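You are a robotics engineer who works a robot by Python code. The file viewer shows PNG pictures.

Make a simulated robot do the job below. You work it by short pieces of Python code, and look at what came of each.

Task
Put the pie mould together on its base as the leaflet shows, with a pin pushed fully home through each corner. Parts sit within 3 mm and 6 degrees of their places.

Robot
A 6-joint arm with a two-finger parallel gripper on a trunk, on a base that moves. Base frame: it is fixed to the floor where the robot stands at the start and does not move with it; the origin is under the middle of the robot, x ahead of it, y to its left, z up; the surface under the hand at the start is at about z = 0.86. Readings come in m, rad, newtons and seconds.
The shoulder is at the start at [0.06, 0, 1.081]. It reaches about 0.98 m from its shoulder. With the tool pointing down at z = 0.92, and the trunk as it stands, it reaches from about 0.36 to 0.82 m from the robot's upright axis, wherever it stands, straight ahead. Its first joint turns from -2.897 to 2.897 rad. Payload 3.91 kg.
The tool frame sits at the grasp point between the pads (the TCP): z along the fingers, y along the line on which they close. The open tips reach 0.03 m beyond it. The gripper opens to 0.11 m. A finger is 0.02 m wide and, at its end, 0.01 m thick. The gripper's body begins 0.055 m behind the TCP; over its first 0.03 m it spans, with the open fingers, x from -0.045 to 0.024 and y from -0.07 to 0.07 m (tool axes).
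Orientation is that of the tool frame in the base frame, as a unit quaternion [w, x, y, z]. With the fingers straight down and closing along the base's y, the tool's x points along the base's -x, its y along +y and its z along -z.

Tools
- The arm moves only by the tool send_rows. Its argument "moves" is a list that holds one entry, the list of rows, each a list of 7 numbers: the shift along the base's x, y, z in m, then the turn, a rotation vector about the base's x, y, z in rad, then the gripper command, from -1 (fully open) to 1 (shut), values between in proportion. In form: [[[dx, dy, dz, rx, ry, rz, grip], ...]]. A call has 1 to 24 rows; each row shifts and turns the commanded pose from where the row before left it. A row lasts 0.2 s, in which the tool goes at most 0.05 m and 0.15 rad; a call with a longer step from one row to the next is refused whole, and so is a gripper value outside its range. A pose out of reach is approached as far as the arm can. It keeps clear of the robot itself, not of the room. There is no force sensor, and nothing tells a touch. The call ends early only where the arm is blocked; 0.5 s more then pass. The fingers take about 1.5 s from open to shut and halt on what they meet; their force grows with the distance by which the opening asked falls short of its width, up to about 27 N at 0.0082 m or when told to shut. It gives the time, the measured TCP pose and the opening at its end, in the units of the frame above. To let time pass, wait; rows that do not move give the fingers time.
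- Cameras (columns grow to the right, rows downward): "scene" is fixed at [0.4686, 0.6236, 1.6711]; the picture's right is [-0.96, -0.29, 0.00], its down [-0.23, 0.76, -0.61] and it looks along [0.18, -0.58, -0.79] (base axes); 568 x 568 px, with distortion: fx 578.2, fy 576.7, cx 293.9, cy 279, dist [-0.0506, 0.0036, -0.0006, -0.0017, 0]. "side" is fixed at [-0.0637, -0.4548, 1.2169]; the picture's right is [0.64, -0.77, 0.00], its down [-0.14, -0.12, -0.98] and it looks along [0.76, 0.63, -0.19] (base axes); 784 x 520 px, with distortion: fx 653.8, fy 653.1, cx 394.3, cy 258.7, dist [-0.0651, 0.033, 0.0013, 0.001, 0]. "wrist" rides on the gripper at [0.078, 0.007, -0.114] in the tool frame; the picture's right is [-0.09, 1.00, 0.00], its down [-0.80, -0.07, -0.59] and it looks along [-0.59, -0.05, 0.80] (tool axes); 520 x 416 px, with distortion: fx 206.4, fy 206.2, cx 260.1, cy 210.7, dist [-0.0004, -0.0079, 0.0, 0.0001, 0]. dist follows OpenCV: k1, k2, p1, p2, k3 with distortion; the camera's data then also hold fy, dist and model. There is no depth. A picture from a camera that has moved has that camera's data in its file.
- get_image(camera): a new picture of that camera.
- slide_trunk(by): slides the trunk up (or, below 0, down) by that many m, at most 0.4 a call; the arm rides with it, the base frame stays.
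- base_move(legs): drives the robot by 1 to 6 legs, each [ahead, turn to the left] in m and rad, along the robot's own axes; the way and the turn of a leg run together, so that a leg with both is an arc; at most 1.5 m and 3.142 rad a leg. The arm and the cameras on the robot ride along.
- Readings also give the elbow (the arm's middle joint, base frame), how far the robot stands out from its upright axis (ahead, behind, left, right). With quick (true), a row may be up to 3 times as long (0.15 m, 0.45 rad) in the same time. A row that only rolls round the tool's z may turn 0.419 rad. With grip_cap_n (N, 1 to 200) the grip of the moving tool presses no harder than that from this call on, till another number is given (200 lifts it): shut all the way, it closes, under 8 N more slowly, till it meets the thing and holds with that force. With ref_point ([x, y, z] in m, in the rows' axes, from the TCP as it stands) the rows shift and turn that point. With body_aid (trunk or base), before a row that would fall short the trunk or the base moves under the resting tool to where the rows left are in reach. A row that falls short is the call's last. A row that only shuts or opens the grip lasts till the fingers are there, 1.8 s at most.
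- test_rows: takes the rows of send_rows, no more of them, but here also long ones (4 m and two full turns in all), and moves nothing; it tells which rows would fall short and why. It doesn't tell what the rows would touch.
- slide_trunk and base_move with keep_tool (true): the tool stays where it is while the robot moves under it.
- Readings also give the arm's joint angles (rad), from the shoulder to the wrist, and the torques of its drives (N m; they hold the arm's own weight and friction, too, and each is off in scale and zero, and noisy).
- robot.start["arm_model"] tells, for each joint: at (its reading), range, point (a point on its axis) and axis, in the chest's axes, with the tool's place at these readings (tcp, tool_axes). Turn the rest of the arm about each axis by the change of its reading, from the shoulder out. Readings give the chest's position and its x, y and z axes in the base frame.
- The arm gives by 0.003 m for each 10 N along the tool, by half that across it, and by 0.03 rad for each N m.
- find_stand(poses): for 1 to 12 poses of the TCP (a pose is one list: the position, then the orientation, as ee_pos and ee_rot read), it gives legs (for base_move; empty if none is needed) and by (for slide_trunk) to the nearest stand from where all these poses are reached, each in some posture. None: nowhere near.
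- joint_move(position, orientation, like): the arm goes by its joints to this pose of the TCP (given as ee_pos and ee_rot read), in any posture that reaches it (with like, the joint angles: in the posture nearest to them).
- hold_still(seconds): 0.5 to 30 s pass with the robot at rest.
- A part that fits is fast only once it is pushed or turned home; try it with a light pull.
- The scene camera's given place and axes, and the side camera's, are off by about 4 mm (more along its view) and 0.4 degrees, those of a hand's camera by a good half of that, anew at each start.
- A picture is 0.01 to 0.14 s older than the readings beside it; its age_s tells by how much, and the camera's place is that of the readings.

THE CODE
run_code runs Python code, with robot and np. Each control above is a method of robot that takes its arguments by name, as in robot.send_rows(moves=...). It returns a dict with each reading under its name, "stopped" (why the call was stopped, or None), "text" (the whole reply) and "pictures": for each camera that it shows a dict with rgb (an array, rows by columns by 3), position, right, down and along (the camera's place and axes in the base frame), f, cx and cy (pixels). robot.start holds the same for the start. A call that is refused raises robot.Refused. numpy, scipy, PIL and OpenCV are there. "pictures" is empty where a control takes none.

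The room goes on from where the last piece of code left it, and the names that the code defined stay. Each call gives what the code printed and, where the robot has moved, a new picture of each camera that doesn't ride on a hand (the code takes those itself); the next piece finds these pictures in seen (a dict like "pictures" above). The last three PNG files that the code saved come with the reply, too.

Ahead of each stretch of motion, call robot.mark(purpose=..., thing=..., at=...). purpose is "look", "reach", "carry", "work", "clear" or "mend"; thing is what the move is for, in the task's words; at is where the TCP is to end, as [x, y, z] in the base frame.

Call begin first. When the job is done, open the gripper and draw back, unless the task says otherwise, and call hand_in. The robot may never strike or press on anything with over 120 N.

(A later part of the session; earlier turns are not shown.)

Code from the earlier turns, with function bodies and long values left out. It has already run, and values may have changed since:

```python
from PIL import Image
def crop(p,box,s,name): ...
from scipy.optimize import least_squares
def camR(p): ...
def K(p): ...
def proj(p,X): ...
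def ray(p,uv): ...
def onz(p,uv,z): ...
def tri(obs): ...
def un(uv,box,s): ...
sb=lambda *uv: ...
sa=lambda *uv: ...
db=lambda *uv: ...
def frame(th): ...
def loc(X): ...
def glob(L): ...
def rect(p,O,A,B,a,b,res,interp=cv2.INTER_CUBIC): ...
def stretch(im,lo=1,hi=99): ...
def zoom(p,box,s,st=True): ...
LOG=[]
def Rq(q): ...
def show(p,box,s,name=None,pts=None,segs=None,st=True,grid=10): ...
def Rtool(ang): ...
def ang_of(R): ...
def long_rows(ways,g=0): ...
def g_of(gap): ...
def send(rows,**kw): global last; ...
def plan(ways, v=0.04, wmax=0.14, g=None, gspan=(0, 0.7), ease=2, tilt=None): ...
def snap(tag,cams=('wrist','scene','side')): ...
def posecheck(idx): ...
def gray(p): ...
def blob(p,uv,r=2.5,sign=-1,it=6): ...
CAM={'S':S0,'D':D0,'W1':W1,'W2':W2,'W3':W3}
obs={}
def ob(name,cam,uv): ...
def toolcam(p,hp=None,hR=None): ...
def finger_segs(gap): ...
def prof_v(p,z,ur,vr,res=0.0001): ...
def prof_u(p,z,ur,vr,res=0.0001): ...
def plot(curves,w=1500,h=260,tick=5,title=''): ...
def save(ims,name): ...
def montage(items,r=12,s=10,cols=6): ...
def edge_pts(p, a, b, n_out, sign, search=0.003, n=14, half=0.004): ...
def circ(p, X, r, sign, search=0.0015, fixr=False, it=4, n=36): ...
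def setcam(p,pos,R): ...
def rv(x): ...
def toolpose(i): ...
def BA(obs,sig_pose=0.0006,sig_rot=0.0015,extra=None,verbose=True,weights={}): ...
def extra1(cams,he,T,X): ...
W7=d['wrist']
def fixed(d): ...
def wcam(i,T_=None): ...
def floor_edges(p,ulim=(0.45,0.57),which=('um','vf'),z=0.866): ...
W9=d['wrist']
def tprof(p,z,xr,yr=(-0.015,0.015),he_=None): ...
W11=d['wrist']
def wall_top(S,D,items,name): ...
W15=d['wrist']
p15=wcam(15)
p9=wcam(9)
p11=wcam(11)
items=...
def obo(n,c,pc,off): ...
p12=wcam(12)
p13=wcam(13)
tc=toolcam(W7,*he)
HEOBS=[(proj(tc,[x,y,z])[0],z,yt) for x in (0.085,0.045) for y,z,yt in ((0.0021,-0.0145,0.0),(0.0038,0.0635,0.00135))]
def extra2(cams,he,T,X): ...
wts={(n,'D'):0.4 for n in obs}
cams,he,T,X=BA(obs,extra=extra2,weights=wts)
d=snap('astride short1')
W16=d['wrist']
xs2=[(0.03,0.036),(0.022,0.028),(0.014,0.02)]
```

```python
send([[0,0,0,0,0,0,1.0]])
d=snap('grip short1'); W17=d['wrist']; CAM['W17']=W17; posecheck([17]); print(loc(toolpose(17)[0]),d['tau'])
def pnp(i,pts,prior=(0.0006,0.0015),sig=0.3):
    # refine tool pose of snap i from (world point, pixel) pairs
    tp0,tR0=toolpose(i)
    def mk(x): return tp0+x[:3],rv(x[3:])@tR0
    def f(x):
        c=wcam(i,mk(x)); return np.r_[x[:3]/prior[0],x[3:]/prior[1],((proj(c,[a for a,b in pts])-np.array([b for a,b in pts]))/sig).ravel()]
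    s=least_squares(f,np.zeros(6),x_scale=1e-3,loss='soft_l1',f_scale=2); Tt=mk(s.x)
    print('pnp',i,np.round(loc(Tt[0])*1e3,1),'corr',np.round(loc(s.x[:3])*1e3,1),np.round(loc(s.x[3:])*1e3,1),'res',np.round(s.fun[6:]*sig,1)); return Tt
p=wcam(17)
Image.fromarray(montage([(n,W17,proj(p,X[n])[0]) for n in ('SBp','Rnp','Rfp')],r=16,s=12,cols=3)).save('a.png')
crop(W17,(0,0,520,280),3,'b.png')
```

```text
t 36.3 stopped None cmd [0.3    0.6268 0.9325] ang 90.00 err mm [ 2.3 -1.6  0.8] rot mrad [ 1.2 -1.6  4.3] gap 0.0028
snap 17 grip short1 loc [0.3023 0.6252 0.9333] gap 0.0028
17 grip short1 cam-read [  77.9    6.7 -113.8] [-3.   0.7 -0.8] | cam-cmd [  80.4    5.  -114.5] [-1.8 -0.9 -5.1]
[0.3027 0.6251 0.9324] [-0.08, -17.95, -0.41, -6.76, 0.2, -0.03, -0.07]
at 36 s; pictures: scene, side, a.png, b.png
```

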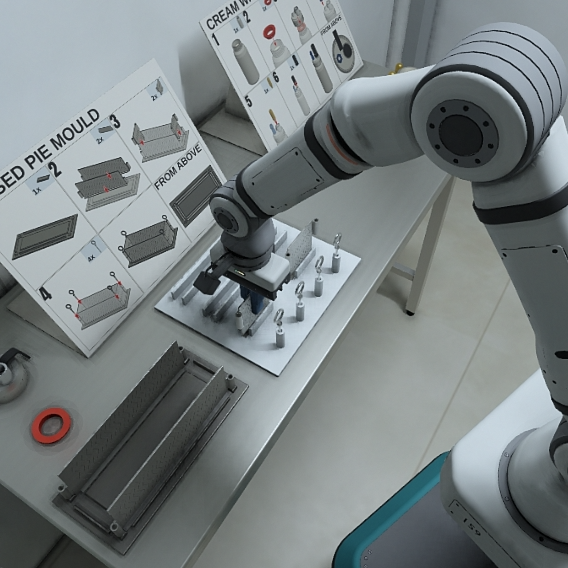

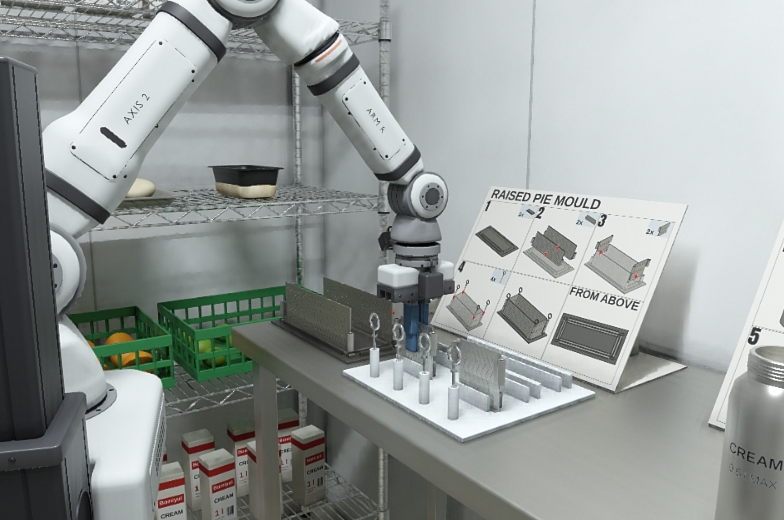

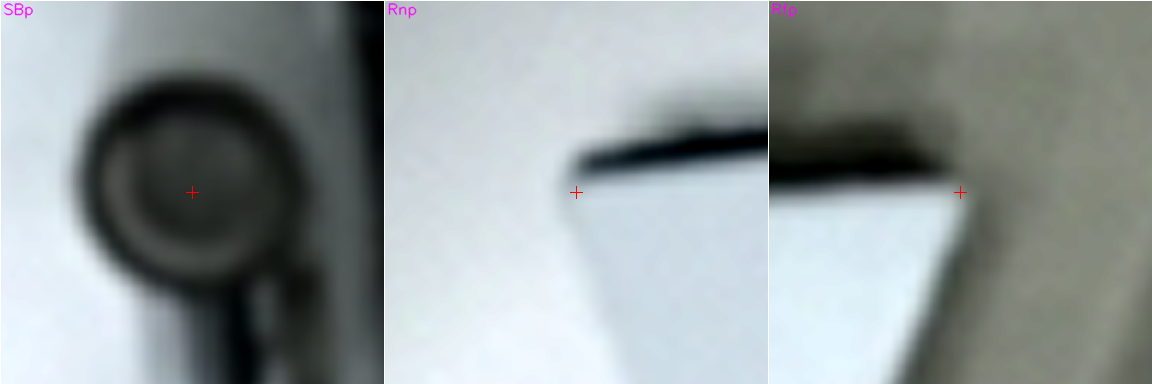

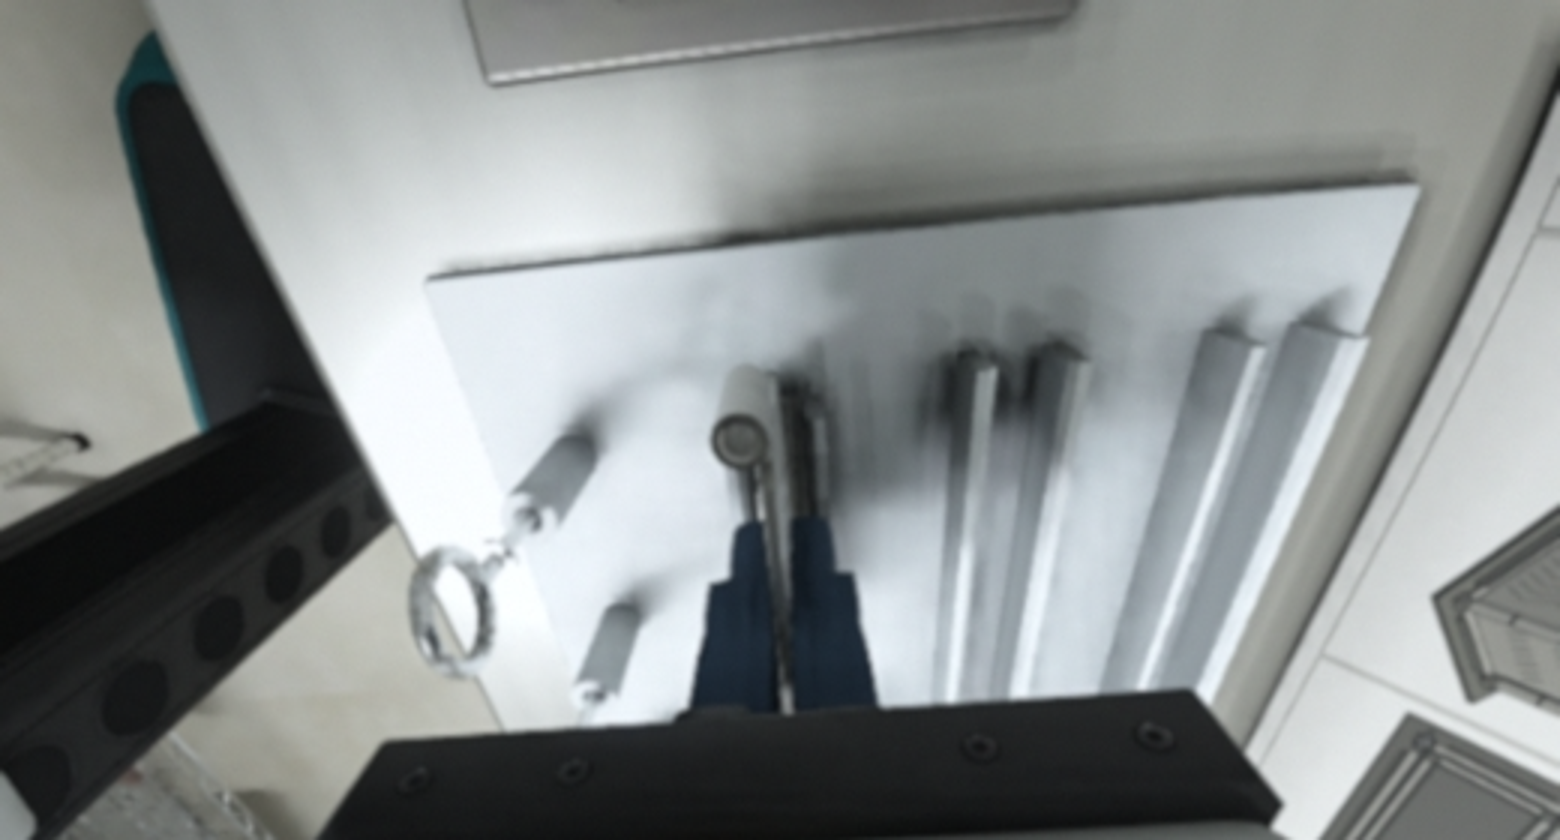

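```python
p=wcam(17)
T17=pnp(17,[(X['Rnp'],proj(p,X['Rnp'])[0]+(-0.7,-0.9)),(X['Rfp'],proj(p,X['Rfp'])[0]+(1.0,-0.6))])
uvk=proj(p,X['SBp'])[0]+(-0.1,-0.6)
Kw=onz(wcam(17,T17),uvk,0.9411)[0]; Kt=T17[1].T@(Kw-T17[0]); print(loc(Kw)*1e3,'in tool',Kt*1e3)
S15,D15=fixed(LOG[15]); LK={}
for n,L in {'nm':(0.4235,0.585,0.904),'np':(0.6755,0.584,0.904),'fm':(0.4245,0.677,0.904),'fp':(0.6765,0.676,0.904)}.items():
    b=blob(S15,proj(S15,glob(L))[0],2.7); LK[n]=onz(S15,b,0.9038)[0]; print(n,loc(LK[n])*1e3)
mid=loc(0.5*(LK['nm']+LK['fm'])); tgt=np.array([mid[0]-Kt[1],mid[1]-0.046+Kt[0]]); print(tgt)
robot.mark(purpose='carry',thing='first short wall',at=glob([tgt[0],tgt[1],0.929]).tolist())
send(plan([(0.3000,0.6268,0.975,90),(0.315,0.629,1.02,75),(0.40,0.630,1.03,12),(tgt[0],tgt[1]+0.0015,1.018,0)]))
d=snap('hover short1'); W18=d['wrist']; CAM['W18']=W18; posecheck([18]); print(loc(toolpose(18)[0]))
crop(W18,(0,0,520,280),3,'a.png')
show(d['scene'],(140,300,270,420),8,'b.png'); show(d['side'],(310,230,430,370),7,'c.png')
```

```text
pnp 17 [302.2 625.2 931.9] corr [-0.5  0.  -0.5] [ 0.2 -0.4  0.7] res [ 0.1  0.1 -0.1 -0.1]
[345.9729 620.5755 941.1   ] in tool [43.7704 -4.3718 -9.2507]
nm [423.6234 584.5087 903.8   ]
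np [675.7371 583.6845 903.8   ]
fm [424.8823 677.0803 903.8   ]
fp [676.6853 675.6731 903.8   ]
[0.4286 0.6286]
t 39.8 stopped None cmd [0.4286 0.6301 1.018 ] ang -0.00 err mm [ 2.8 -0.2 -1. ] rot mrad [0.  0.  0.5] gap 0.0024
snap 18 hover short1 loc [0.4314 0.6298 1.017 ] gap 0.0024
18 hover short1 cam-read [  78.8    6.2 -114.6] [ 0.1  1.3 -0.6] | cam-cmd [  79.     9.  -113.6] [ 0.1  1.3 -1. ]
[0.4309 0.6289 1.0165]
at 40 s; pictures: scene, side, a.png, b.png, c.png
```

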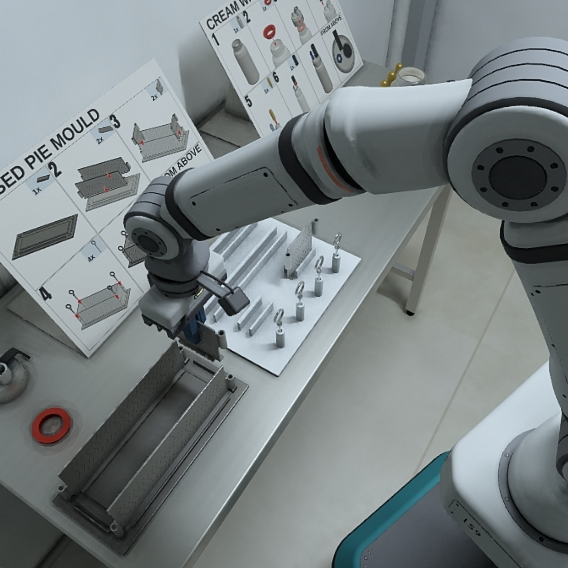

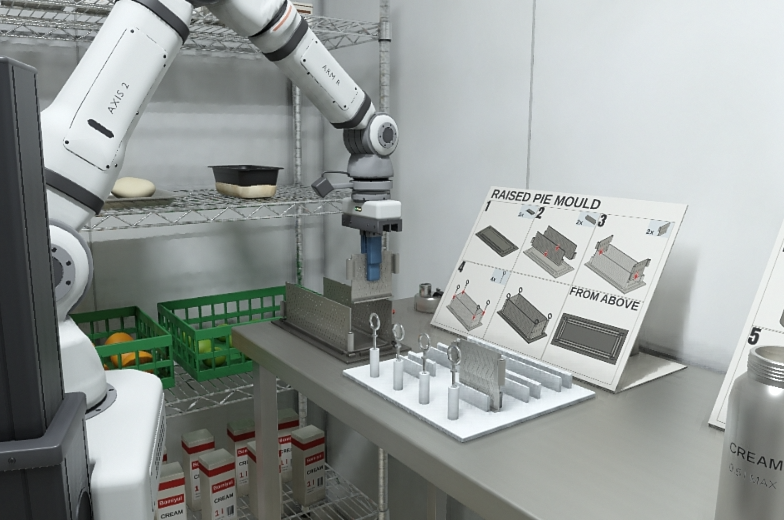

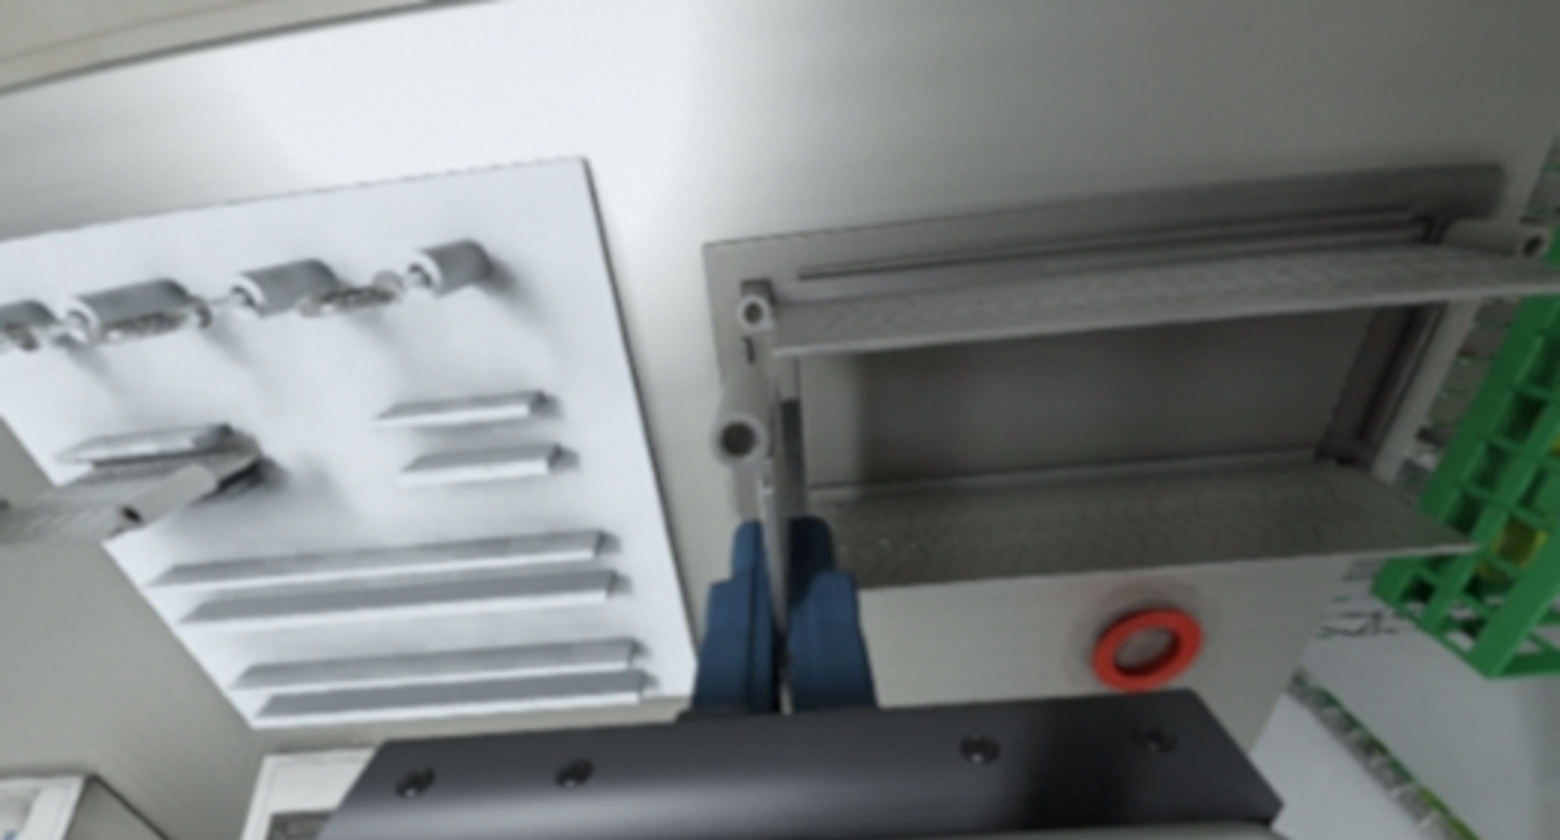

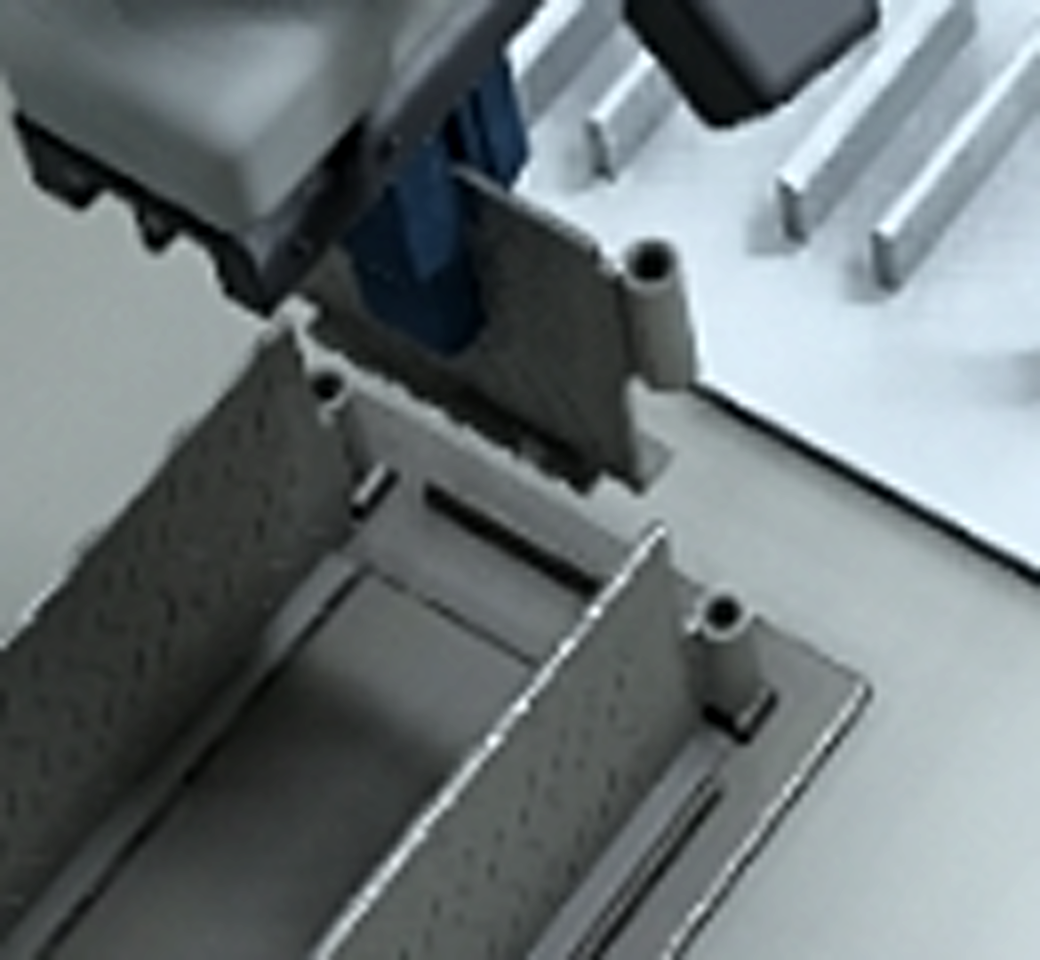

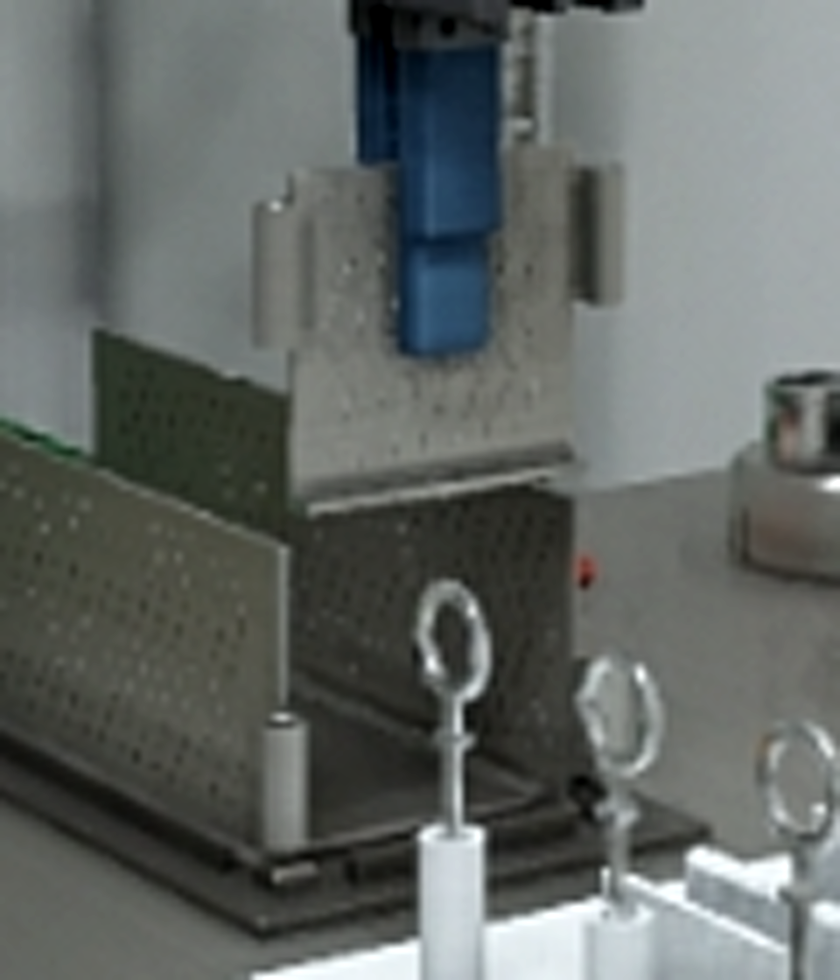

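```python
def hole(p,Xw,r=0.0034,search=0.0012):
    Xc,rr=circ(p,Xw,r,1,search=search); return proj(p,Xc)[0],rr
p=wcam(18)
uv_l=blob(W18,(753/3,311/3),4.5); uv_l2,rr=hole(p,onz(p,uv_l,0.9038)[0],0.003); print(uv_l,uv_l2,rr)
uv_p=blob(W18,(1531/3,243/3),3.5)
tp,tR=toolpose(18); Kw=tp+tR@Kt
uv_u,rr=hole(p,onz(p,(738/3,438/3),Kw[2])[0],0.0032); print(uv_u,uvk,rr)
print('lower',loc(onz(p,uv_l2,0.9038))*1e3,'upper',loc(onz(p,uv_u,Kw[2]))*1e3)
Image.fromarray(montage([('l',W18,uv_l2),('u',W18,uv_u),('np',W18,uv_p),('Rnp',W18,proj(p,X['Rnp'])[0]),('SAp',W18,proj(p,X['SAp'])[0]),('T4',W18,proj(p,X['T4'])[0])],r=14,s=12,cols=3)).save('a.png')
show(W18,(225,85,295,180),12,'b.png')
S18,D18=fixed(LOG[18]); b=blob(S18,un((650,262),(140,300),8),2.9); print('S upper',loc(onz(S18,b,Kw[2]))*1e3, tri([(S18,b),(p,uv_u)]),loc(tri([(S18,b),(p,uv_u)])[0]))
print(loc(tri([(S18,blob(S18,un((722,612),(140,300),8),2.7)),(p,uv_l2)])[0]))
```

```text
[250.4682 103.7697] [250.6754 104.0275] 0.0029259696394698586
[245.5478 146.0837] [245.9003 146.5983] 0.003013671822678265
lower [[424.7633 584.5412 903.8   ]] upper [[ 426.3439  584.8818 1025.78  ]]
S upper [[ 425.771   584.9053 1025.78  ]] (array([0.6757, 0.2584, 1.0273]), [array([-0.1, -0. ]), array([-0.1, -0.1])]) [0.4265 0.5843 1.0273]
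[0.4247 0.5839 0.9062]
at 40 s; pictures: a.png, b.png
```

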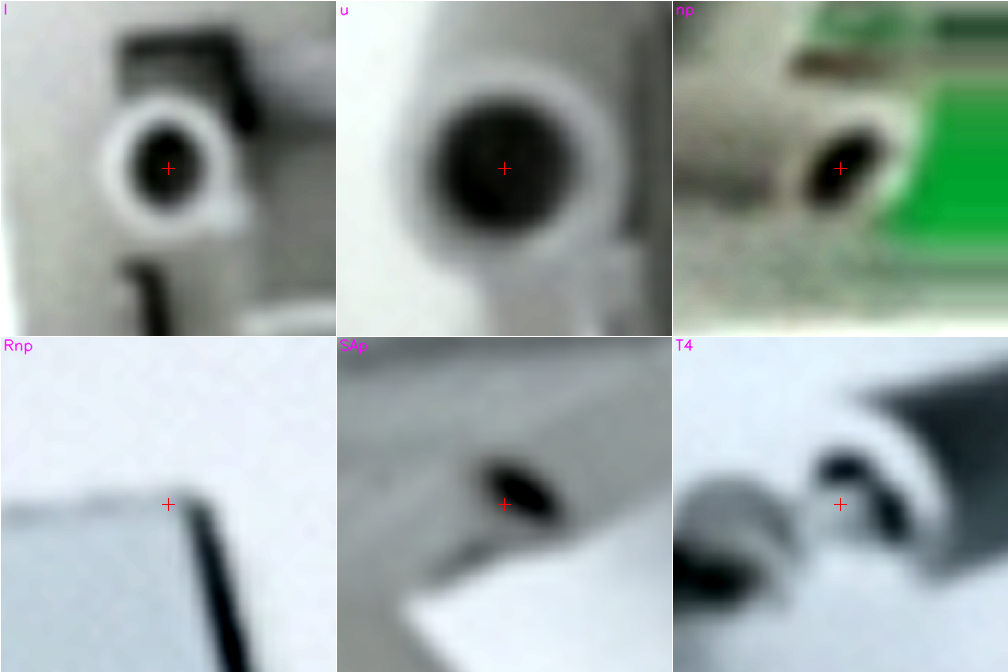

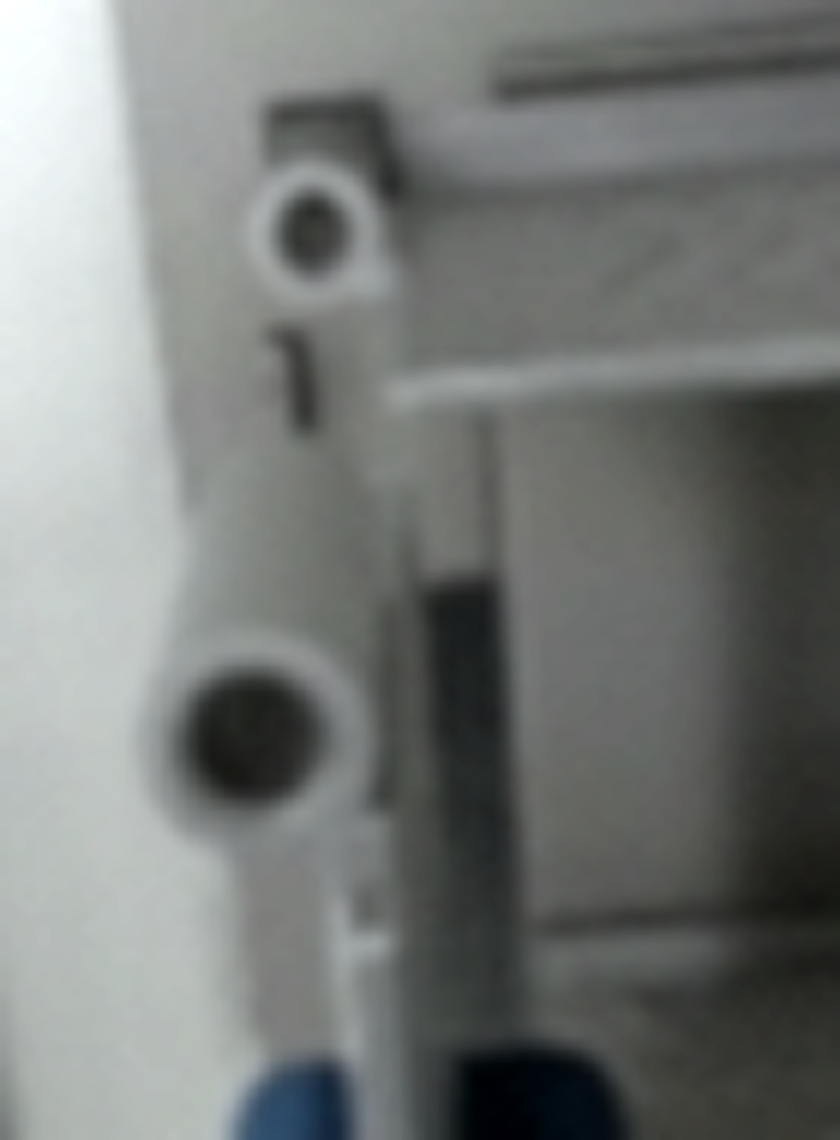

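```python
send(plan([(0.4266,0.6301,1.008,-0.5),(0.4264,0.6301,0.977,-0.55)],v=0.014,ease=1))
d=snap('half short1'); W19=d['wrist']; CAM['W19']=W19; posecheck([19]); print(loc(toolpose(19)[0]),d['tau'],LOG[18]['tau'])
def knuckles(i,Kt,lk,box=(215,60,305,190)):
    p=wcam(i); tp,tR=toolpose(i); Kw=tp+tR@Kt; Wp=LOG[i]['wrist']
    uv_u,r1=hole(p,Kw,0.003); uv0=blob(Wp,proj(p,lk)[0],5); uv_l,r2=hole(p,onz(p,uv0,0.9038)[0],0.003,0.001)
    a=loc(onz(p,uv_u,Kw[2])[0]); b=loc(onz(p,uv_l,0.9038)[0]); print('upper',a*1e3,uv_u,'lower',b*1e3,'diff',(a-b)*1e3,'r',r1,r2)
    show(p,box,9,'a.png',pts=glob([a,b])); return a,b
knuckles(19,Kt,LK['nm'])
show(d['scene'],(150,310,270,420),8,'b.png'); show(d['side'],(310,250,430,370),8,'c.png')
```

```text
t 40.9 stopped None cmd [0.4264 0.6301 0.977 ] ang -0.55 err mm [-0.4  0.4  0.3] rot mrad [ 1.7 -2.3  1. ] gap 0.0024
snap 19 half short1 loc [0.426  0.6305 0.9773] gap 0.0024
19 half short1 cam-read [  78.7    7.7 -115. ] [-2.3 -1.3  1.7] | cam-cmd [  78.2    7.5 -115.4] [-0.1  0.4  0.7]
[0.4263 0.6297 0.9771] [0.19, -17.34, -0.3, -7.54, 0.14, -0.08, -0.09] [0.46, -17.36, -0.33, -7.79, 0.24, -0.02, -0.06]
upper [421.3162 585.7276 986.3866] [245.5162 146.0902] lower [423.8699 584.7707 903.8   ] diff [-2.5537  0.9569 82.5866] r 0.003030845838963608 0.0032049265335689163
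at 41 s; pictures: scene, side, a.png, b.png, c.png
```

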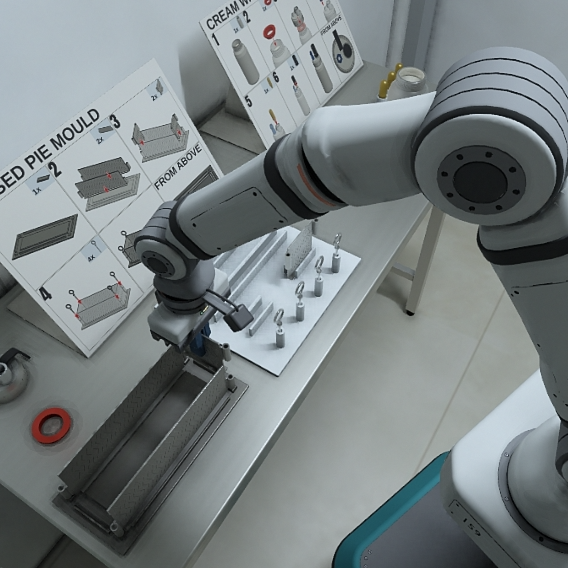

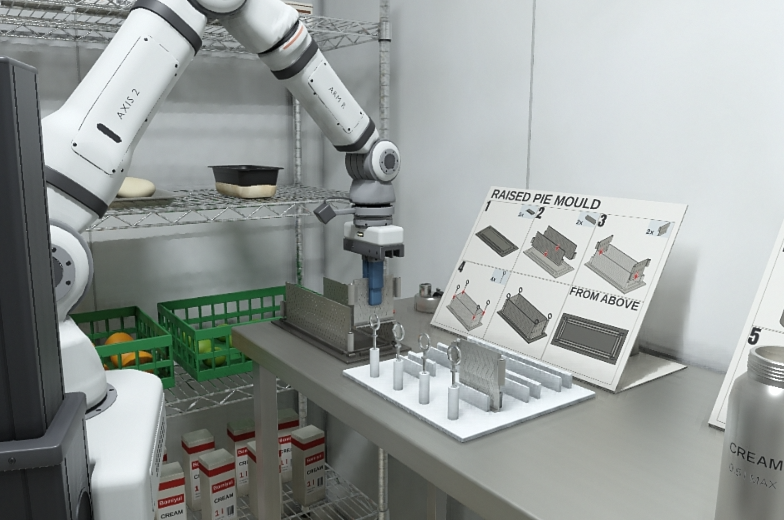

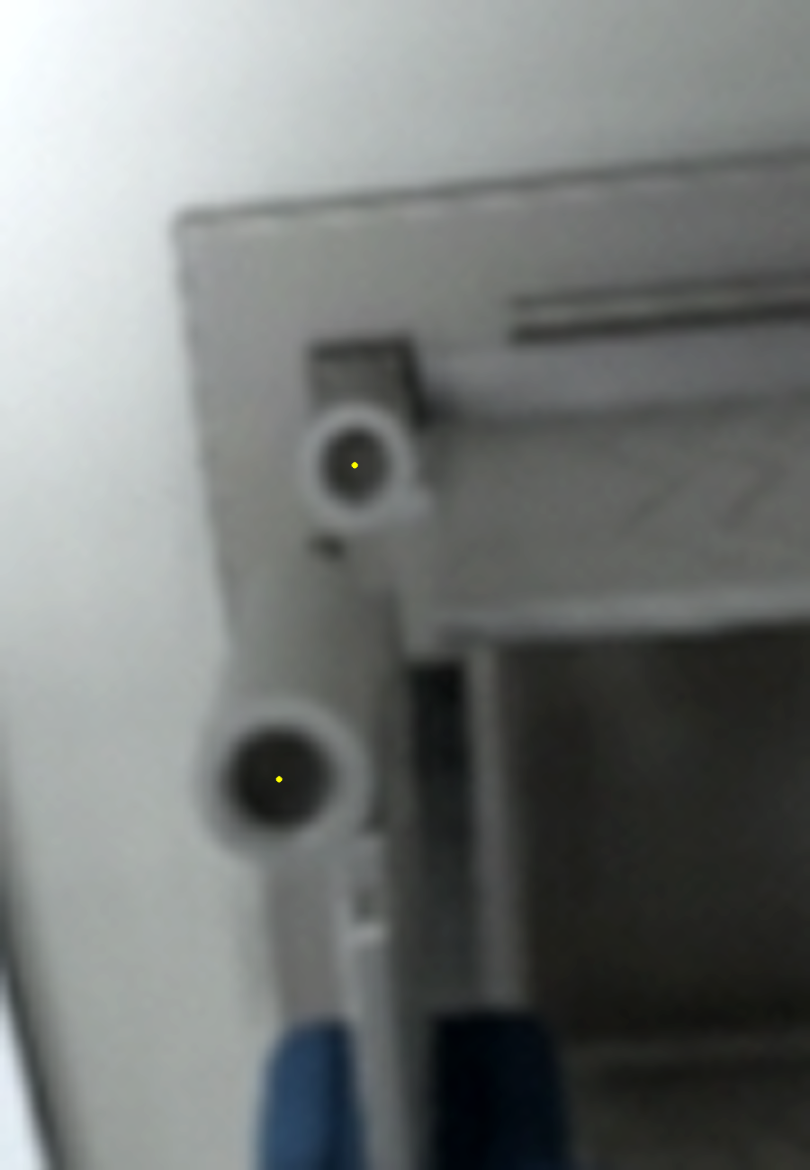

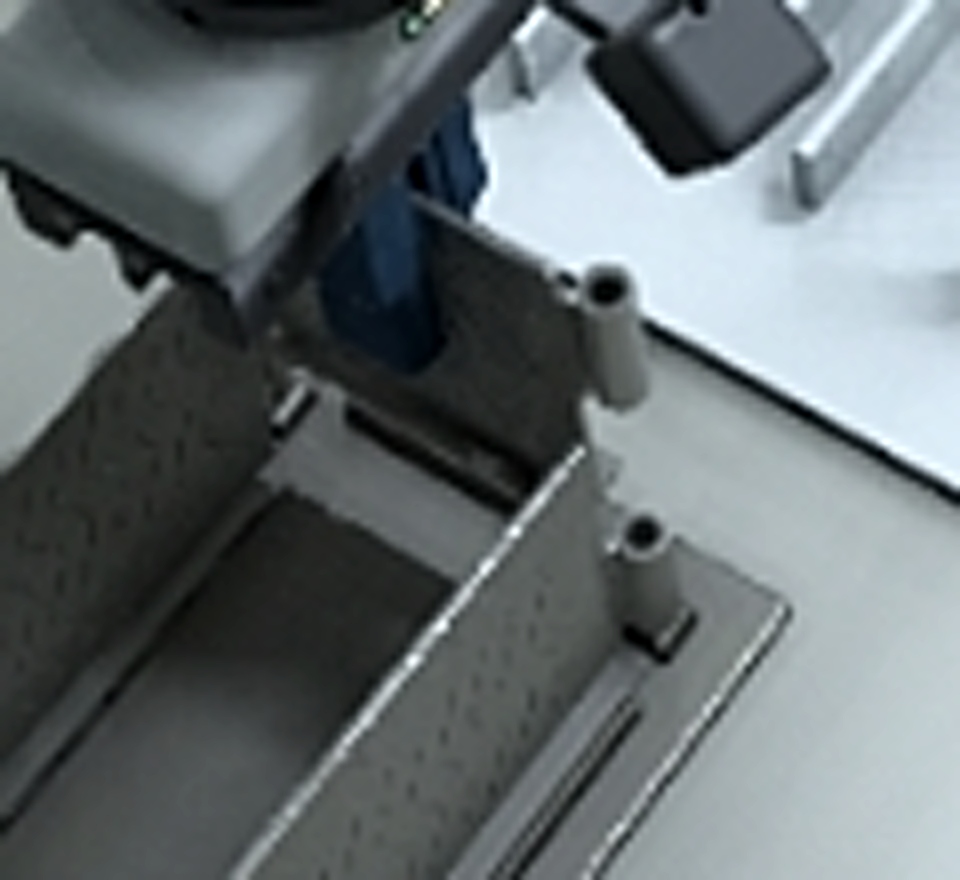

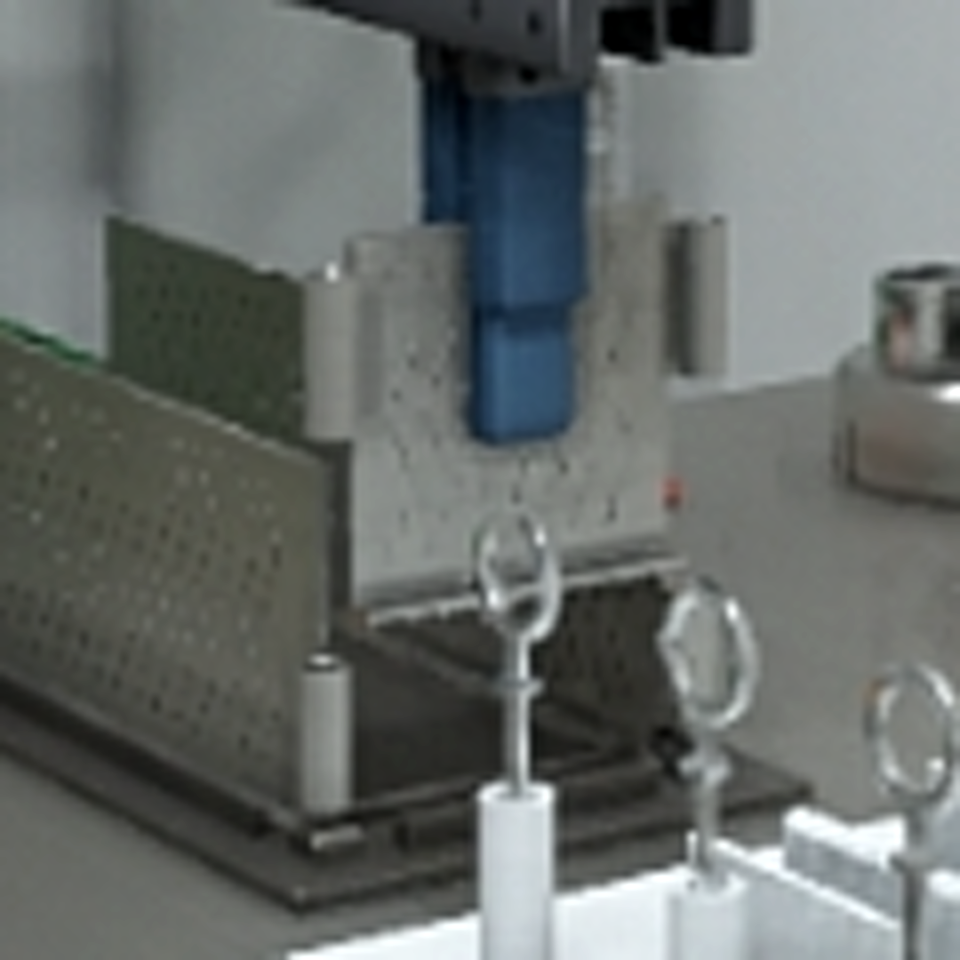

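```python
send(plan([(0.4281,0.6296,0.969,-0.55),(0.4281,0.6296,0.939,-0.55)],v=0.012,ease=1))
d=snap('low short1'); W20=d['wrist']; CAM['W20']=W20; posecheck([20]); print(loc(toolpose(20)[0]),d['tau'])
p=wcam(20); tp,tR=toolpose(20); Kw=tp+tR@Kt
uv_u,r1=hole(p,Kw,0.003); print('upper',loc(onz(p,uv_u,Kw[2]))*1e3,uv_u)
def ringpts(c,r,n=24): 
    th=np.linspace(0,2*np.pi,n+1); P_=np.array(c)+r*np.c_[np.cos(th),np.sin(th),0*th]; return list(zip(P_[:-1],P_[1:]))
def boxsegs(u0,u1,v0,v1,z):
    c=glob([[u0,v0,z],[u1,v0,z],[u1,v1,z],[u0,v1,z]]); return [(c[i],c[(i+1)%4]) for i in range(4)]
Image.fromarray(np.hstack([show(p,(205,60,295,190),8),show(p,(205,60,295,190),8,segs=ringpts(LK['nm'],0.005)+ringpts(LK['nm'],0.003))])).save('a.png')
S20,D20=fixed(d); b=blob(S20,proj(S20,Kw)[0],2.8); print('S upper',loc(onz(S20,b,Kw[2]))*1e3)
show(d['scene'],(150,310,270,420),8,'b.png'); show(d['side'],(310,250,430,370),8,'c.png')
```

```text
t 42.3 stopped None cmd [0.4281 0.6296 0.939 ] ang -0.55 err mm [-0.1 -1.   1. ] rot mrad [-0.3 -2.   1. ] gap 0.0024
snap 20 low short1 loc [0.428  0.6286 0.94  ] gap 0.0024
20 low short1 cam-read [  77.5    8.4 -114.9] [-1.9  3.1  0.8] | cam-cmd [  78.6    8.4 -115.9] [ 0.1  2.8 -0.3]
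[0.4286 0.6282 0.9396] [0.28, -18.92, -0.39, -6.72, 0.14, 0.07, -0.06]
upper [[423.6281 584.2115 948.9031]] [245.5084 146.1331]
S upper [[423.5942 583.9738 948.9031]]
at 42 s; pictures: scene, side, a.png, b.png, c.png
```

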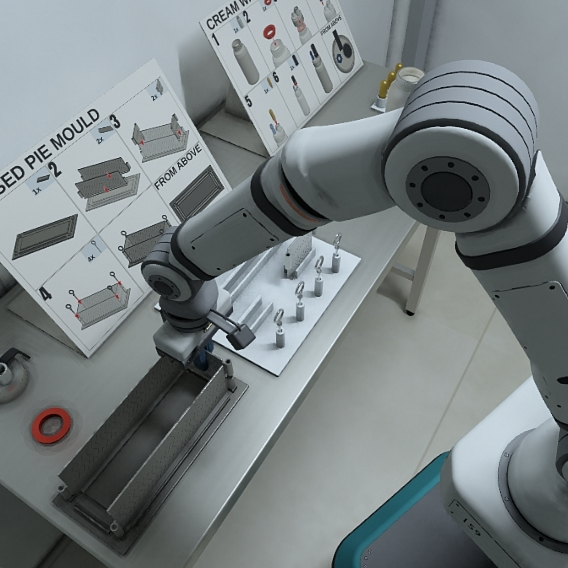

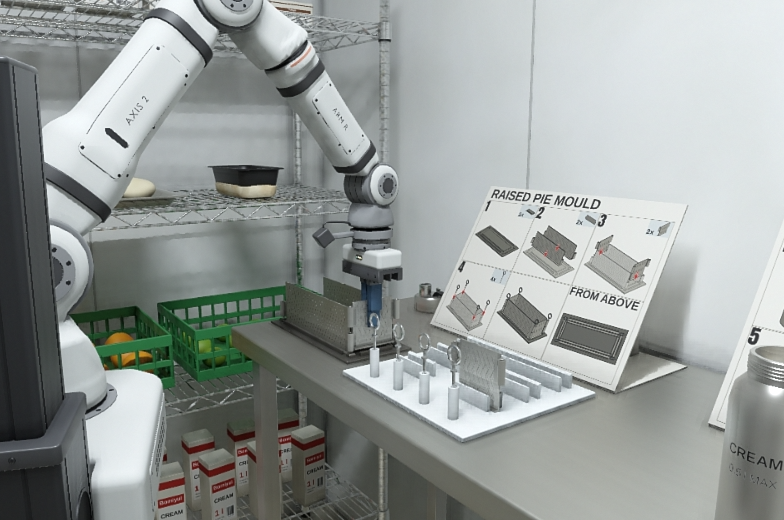

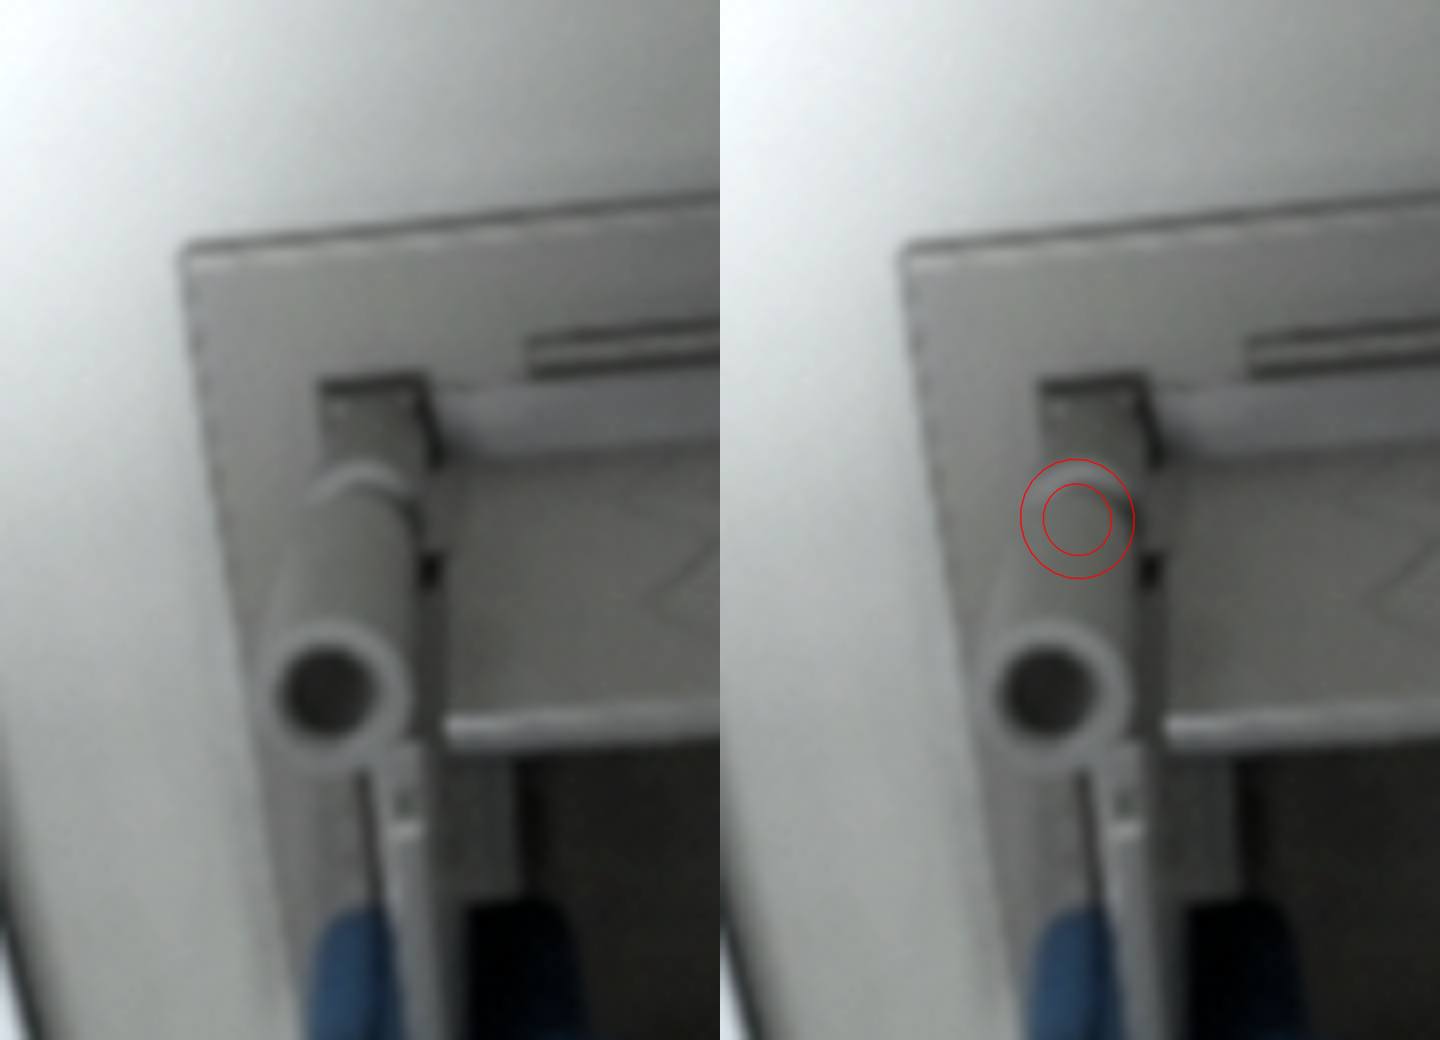

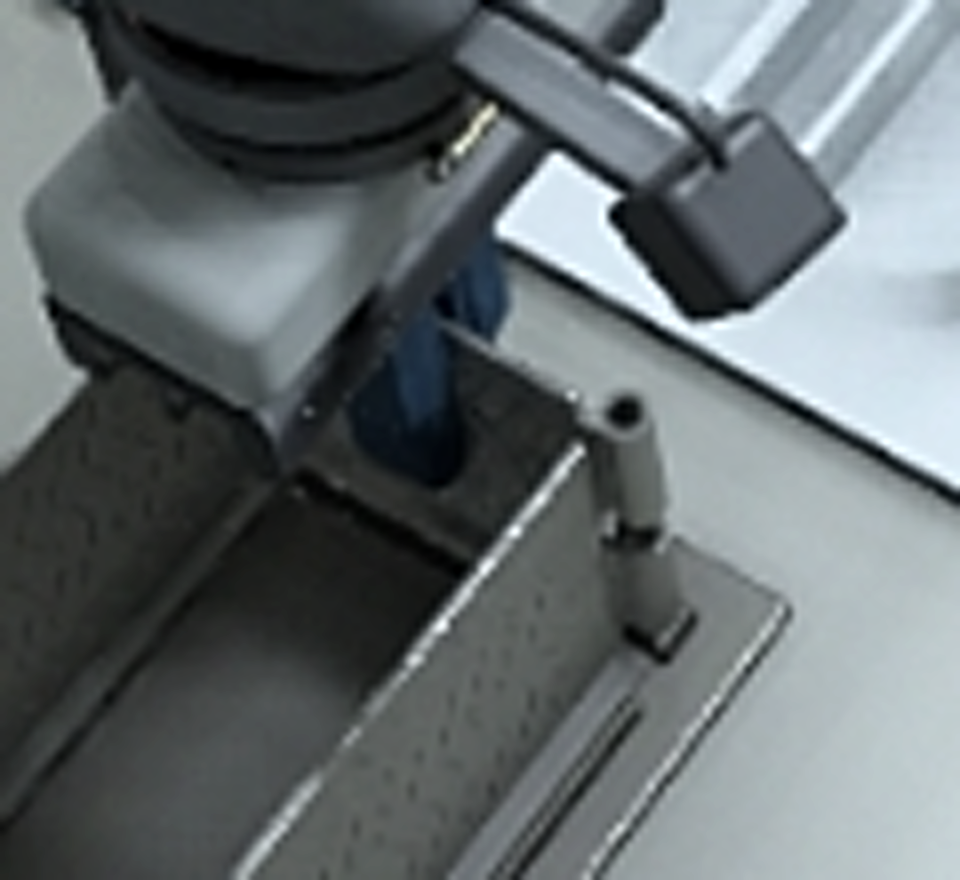

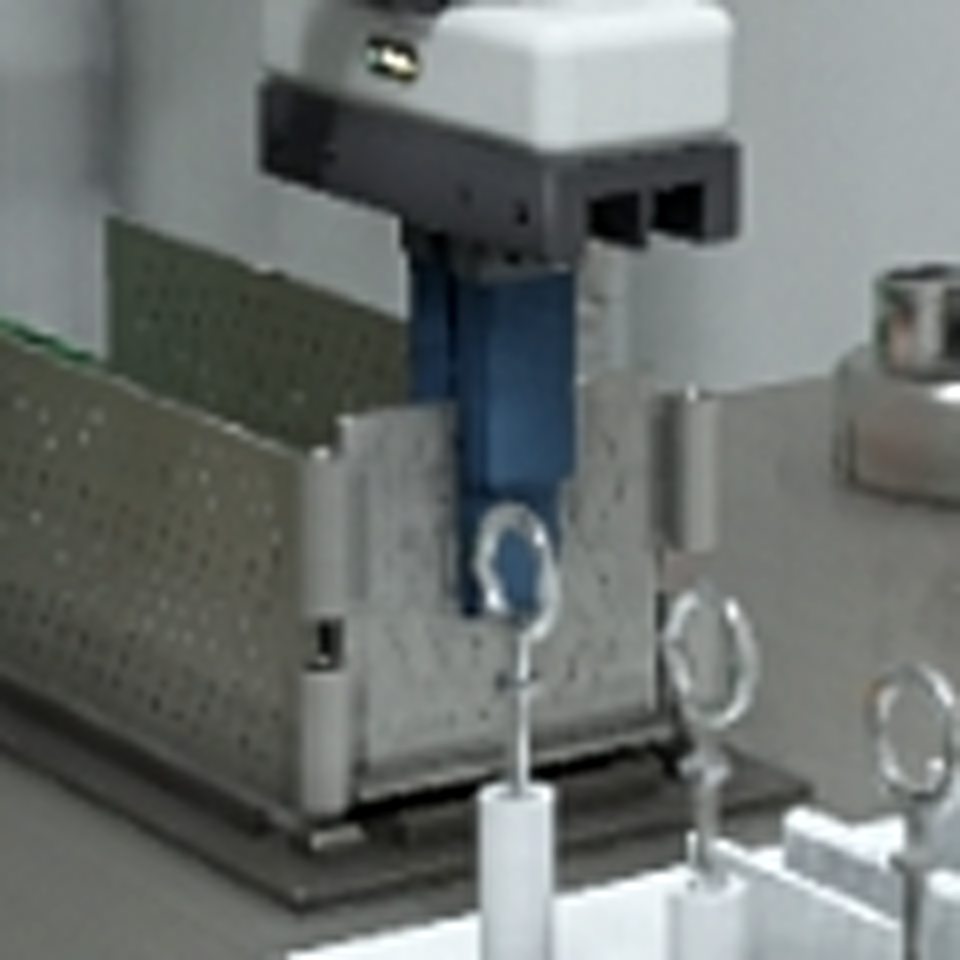

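```python
send(plan([(0.4282,0.6301,0.9278,-0.55)],v=0.006,ease=1))
d=snap('down short1'); W21=d['wrist']; CAM['W21']=W21; posecheck([21]); print(loc(toolpose(21)[0]),d['tau'])
p=wcam(21); tp,tR=toolpose(21); Kw=tp+tR@Kt
uv_u,r1=hole(p,Kw,0.003); print('upper',loc(onz(p,uv_u,Kw[2]))*1e3,uv_u)
Image.fromarray(np.hstack([show(p,(205,60,295,190),8),show(p,(205,60,295,190),8,segs=ringpts(LK['nm'],0.005)+ringpts(LK['nm'],0.003))])).save('a.png')
S21,D21=fixed(d); b=blob(S21,proj(S21,Kw)[0],2.8); print('S upper',loc(onz(S21,b,0.938))*1e3)
show(d['scene'],(150,310,270,420),8,'b.png'); show(d['side'],(310,250,430,370),8,'c.png')
```

```text
t 43.1 stopped None cmd [0.4282 0.6301 0.9278] ang -0.55 err mm [ 1.1 -0.7  0.6] rot mrad [-0.3 -2.   1. ] gap 0.0024
snap 21 down short1 loc [0.4293 0.6294 0.9284] gap 0.0024
21 down short1 cam-read [  78.4    6.1 -115.9] [-1.2  1.2  1.4] | cam-cmd [  79.2    7.4 -116.5] [0.8 0.9 0.4]
[0.4288 0.6286 0.9285] [0.08, -18.97, -0.38, -6.57, 0.14, -0.01, -0.05]
upper [[423.7102 584.6728 937.8389]] [245.3759 146.1503]
S upper [[423.6355 585.2315 938.    ]]
at 43 s; pictures: scene, side, a.png, b.png, c.png
```

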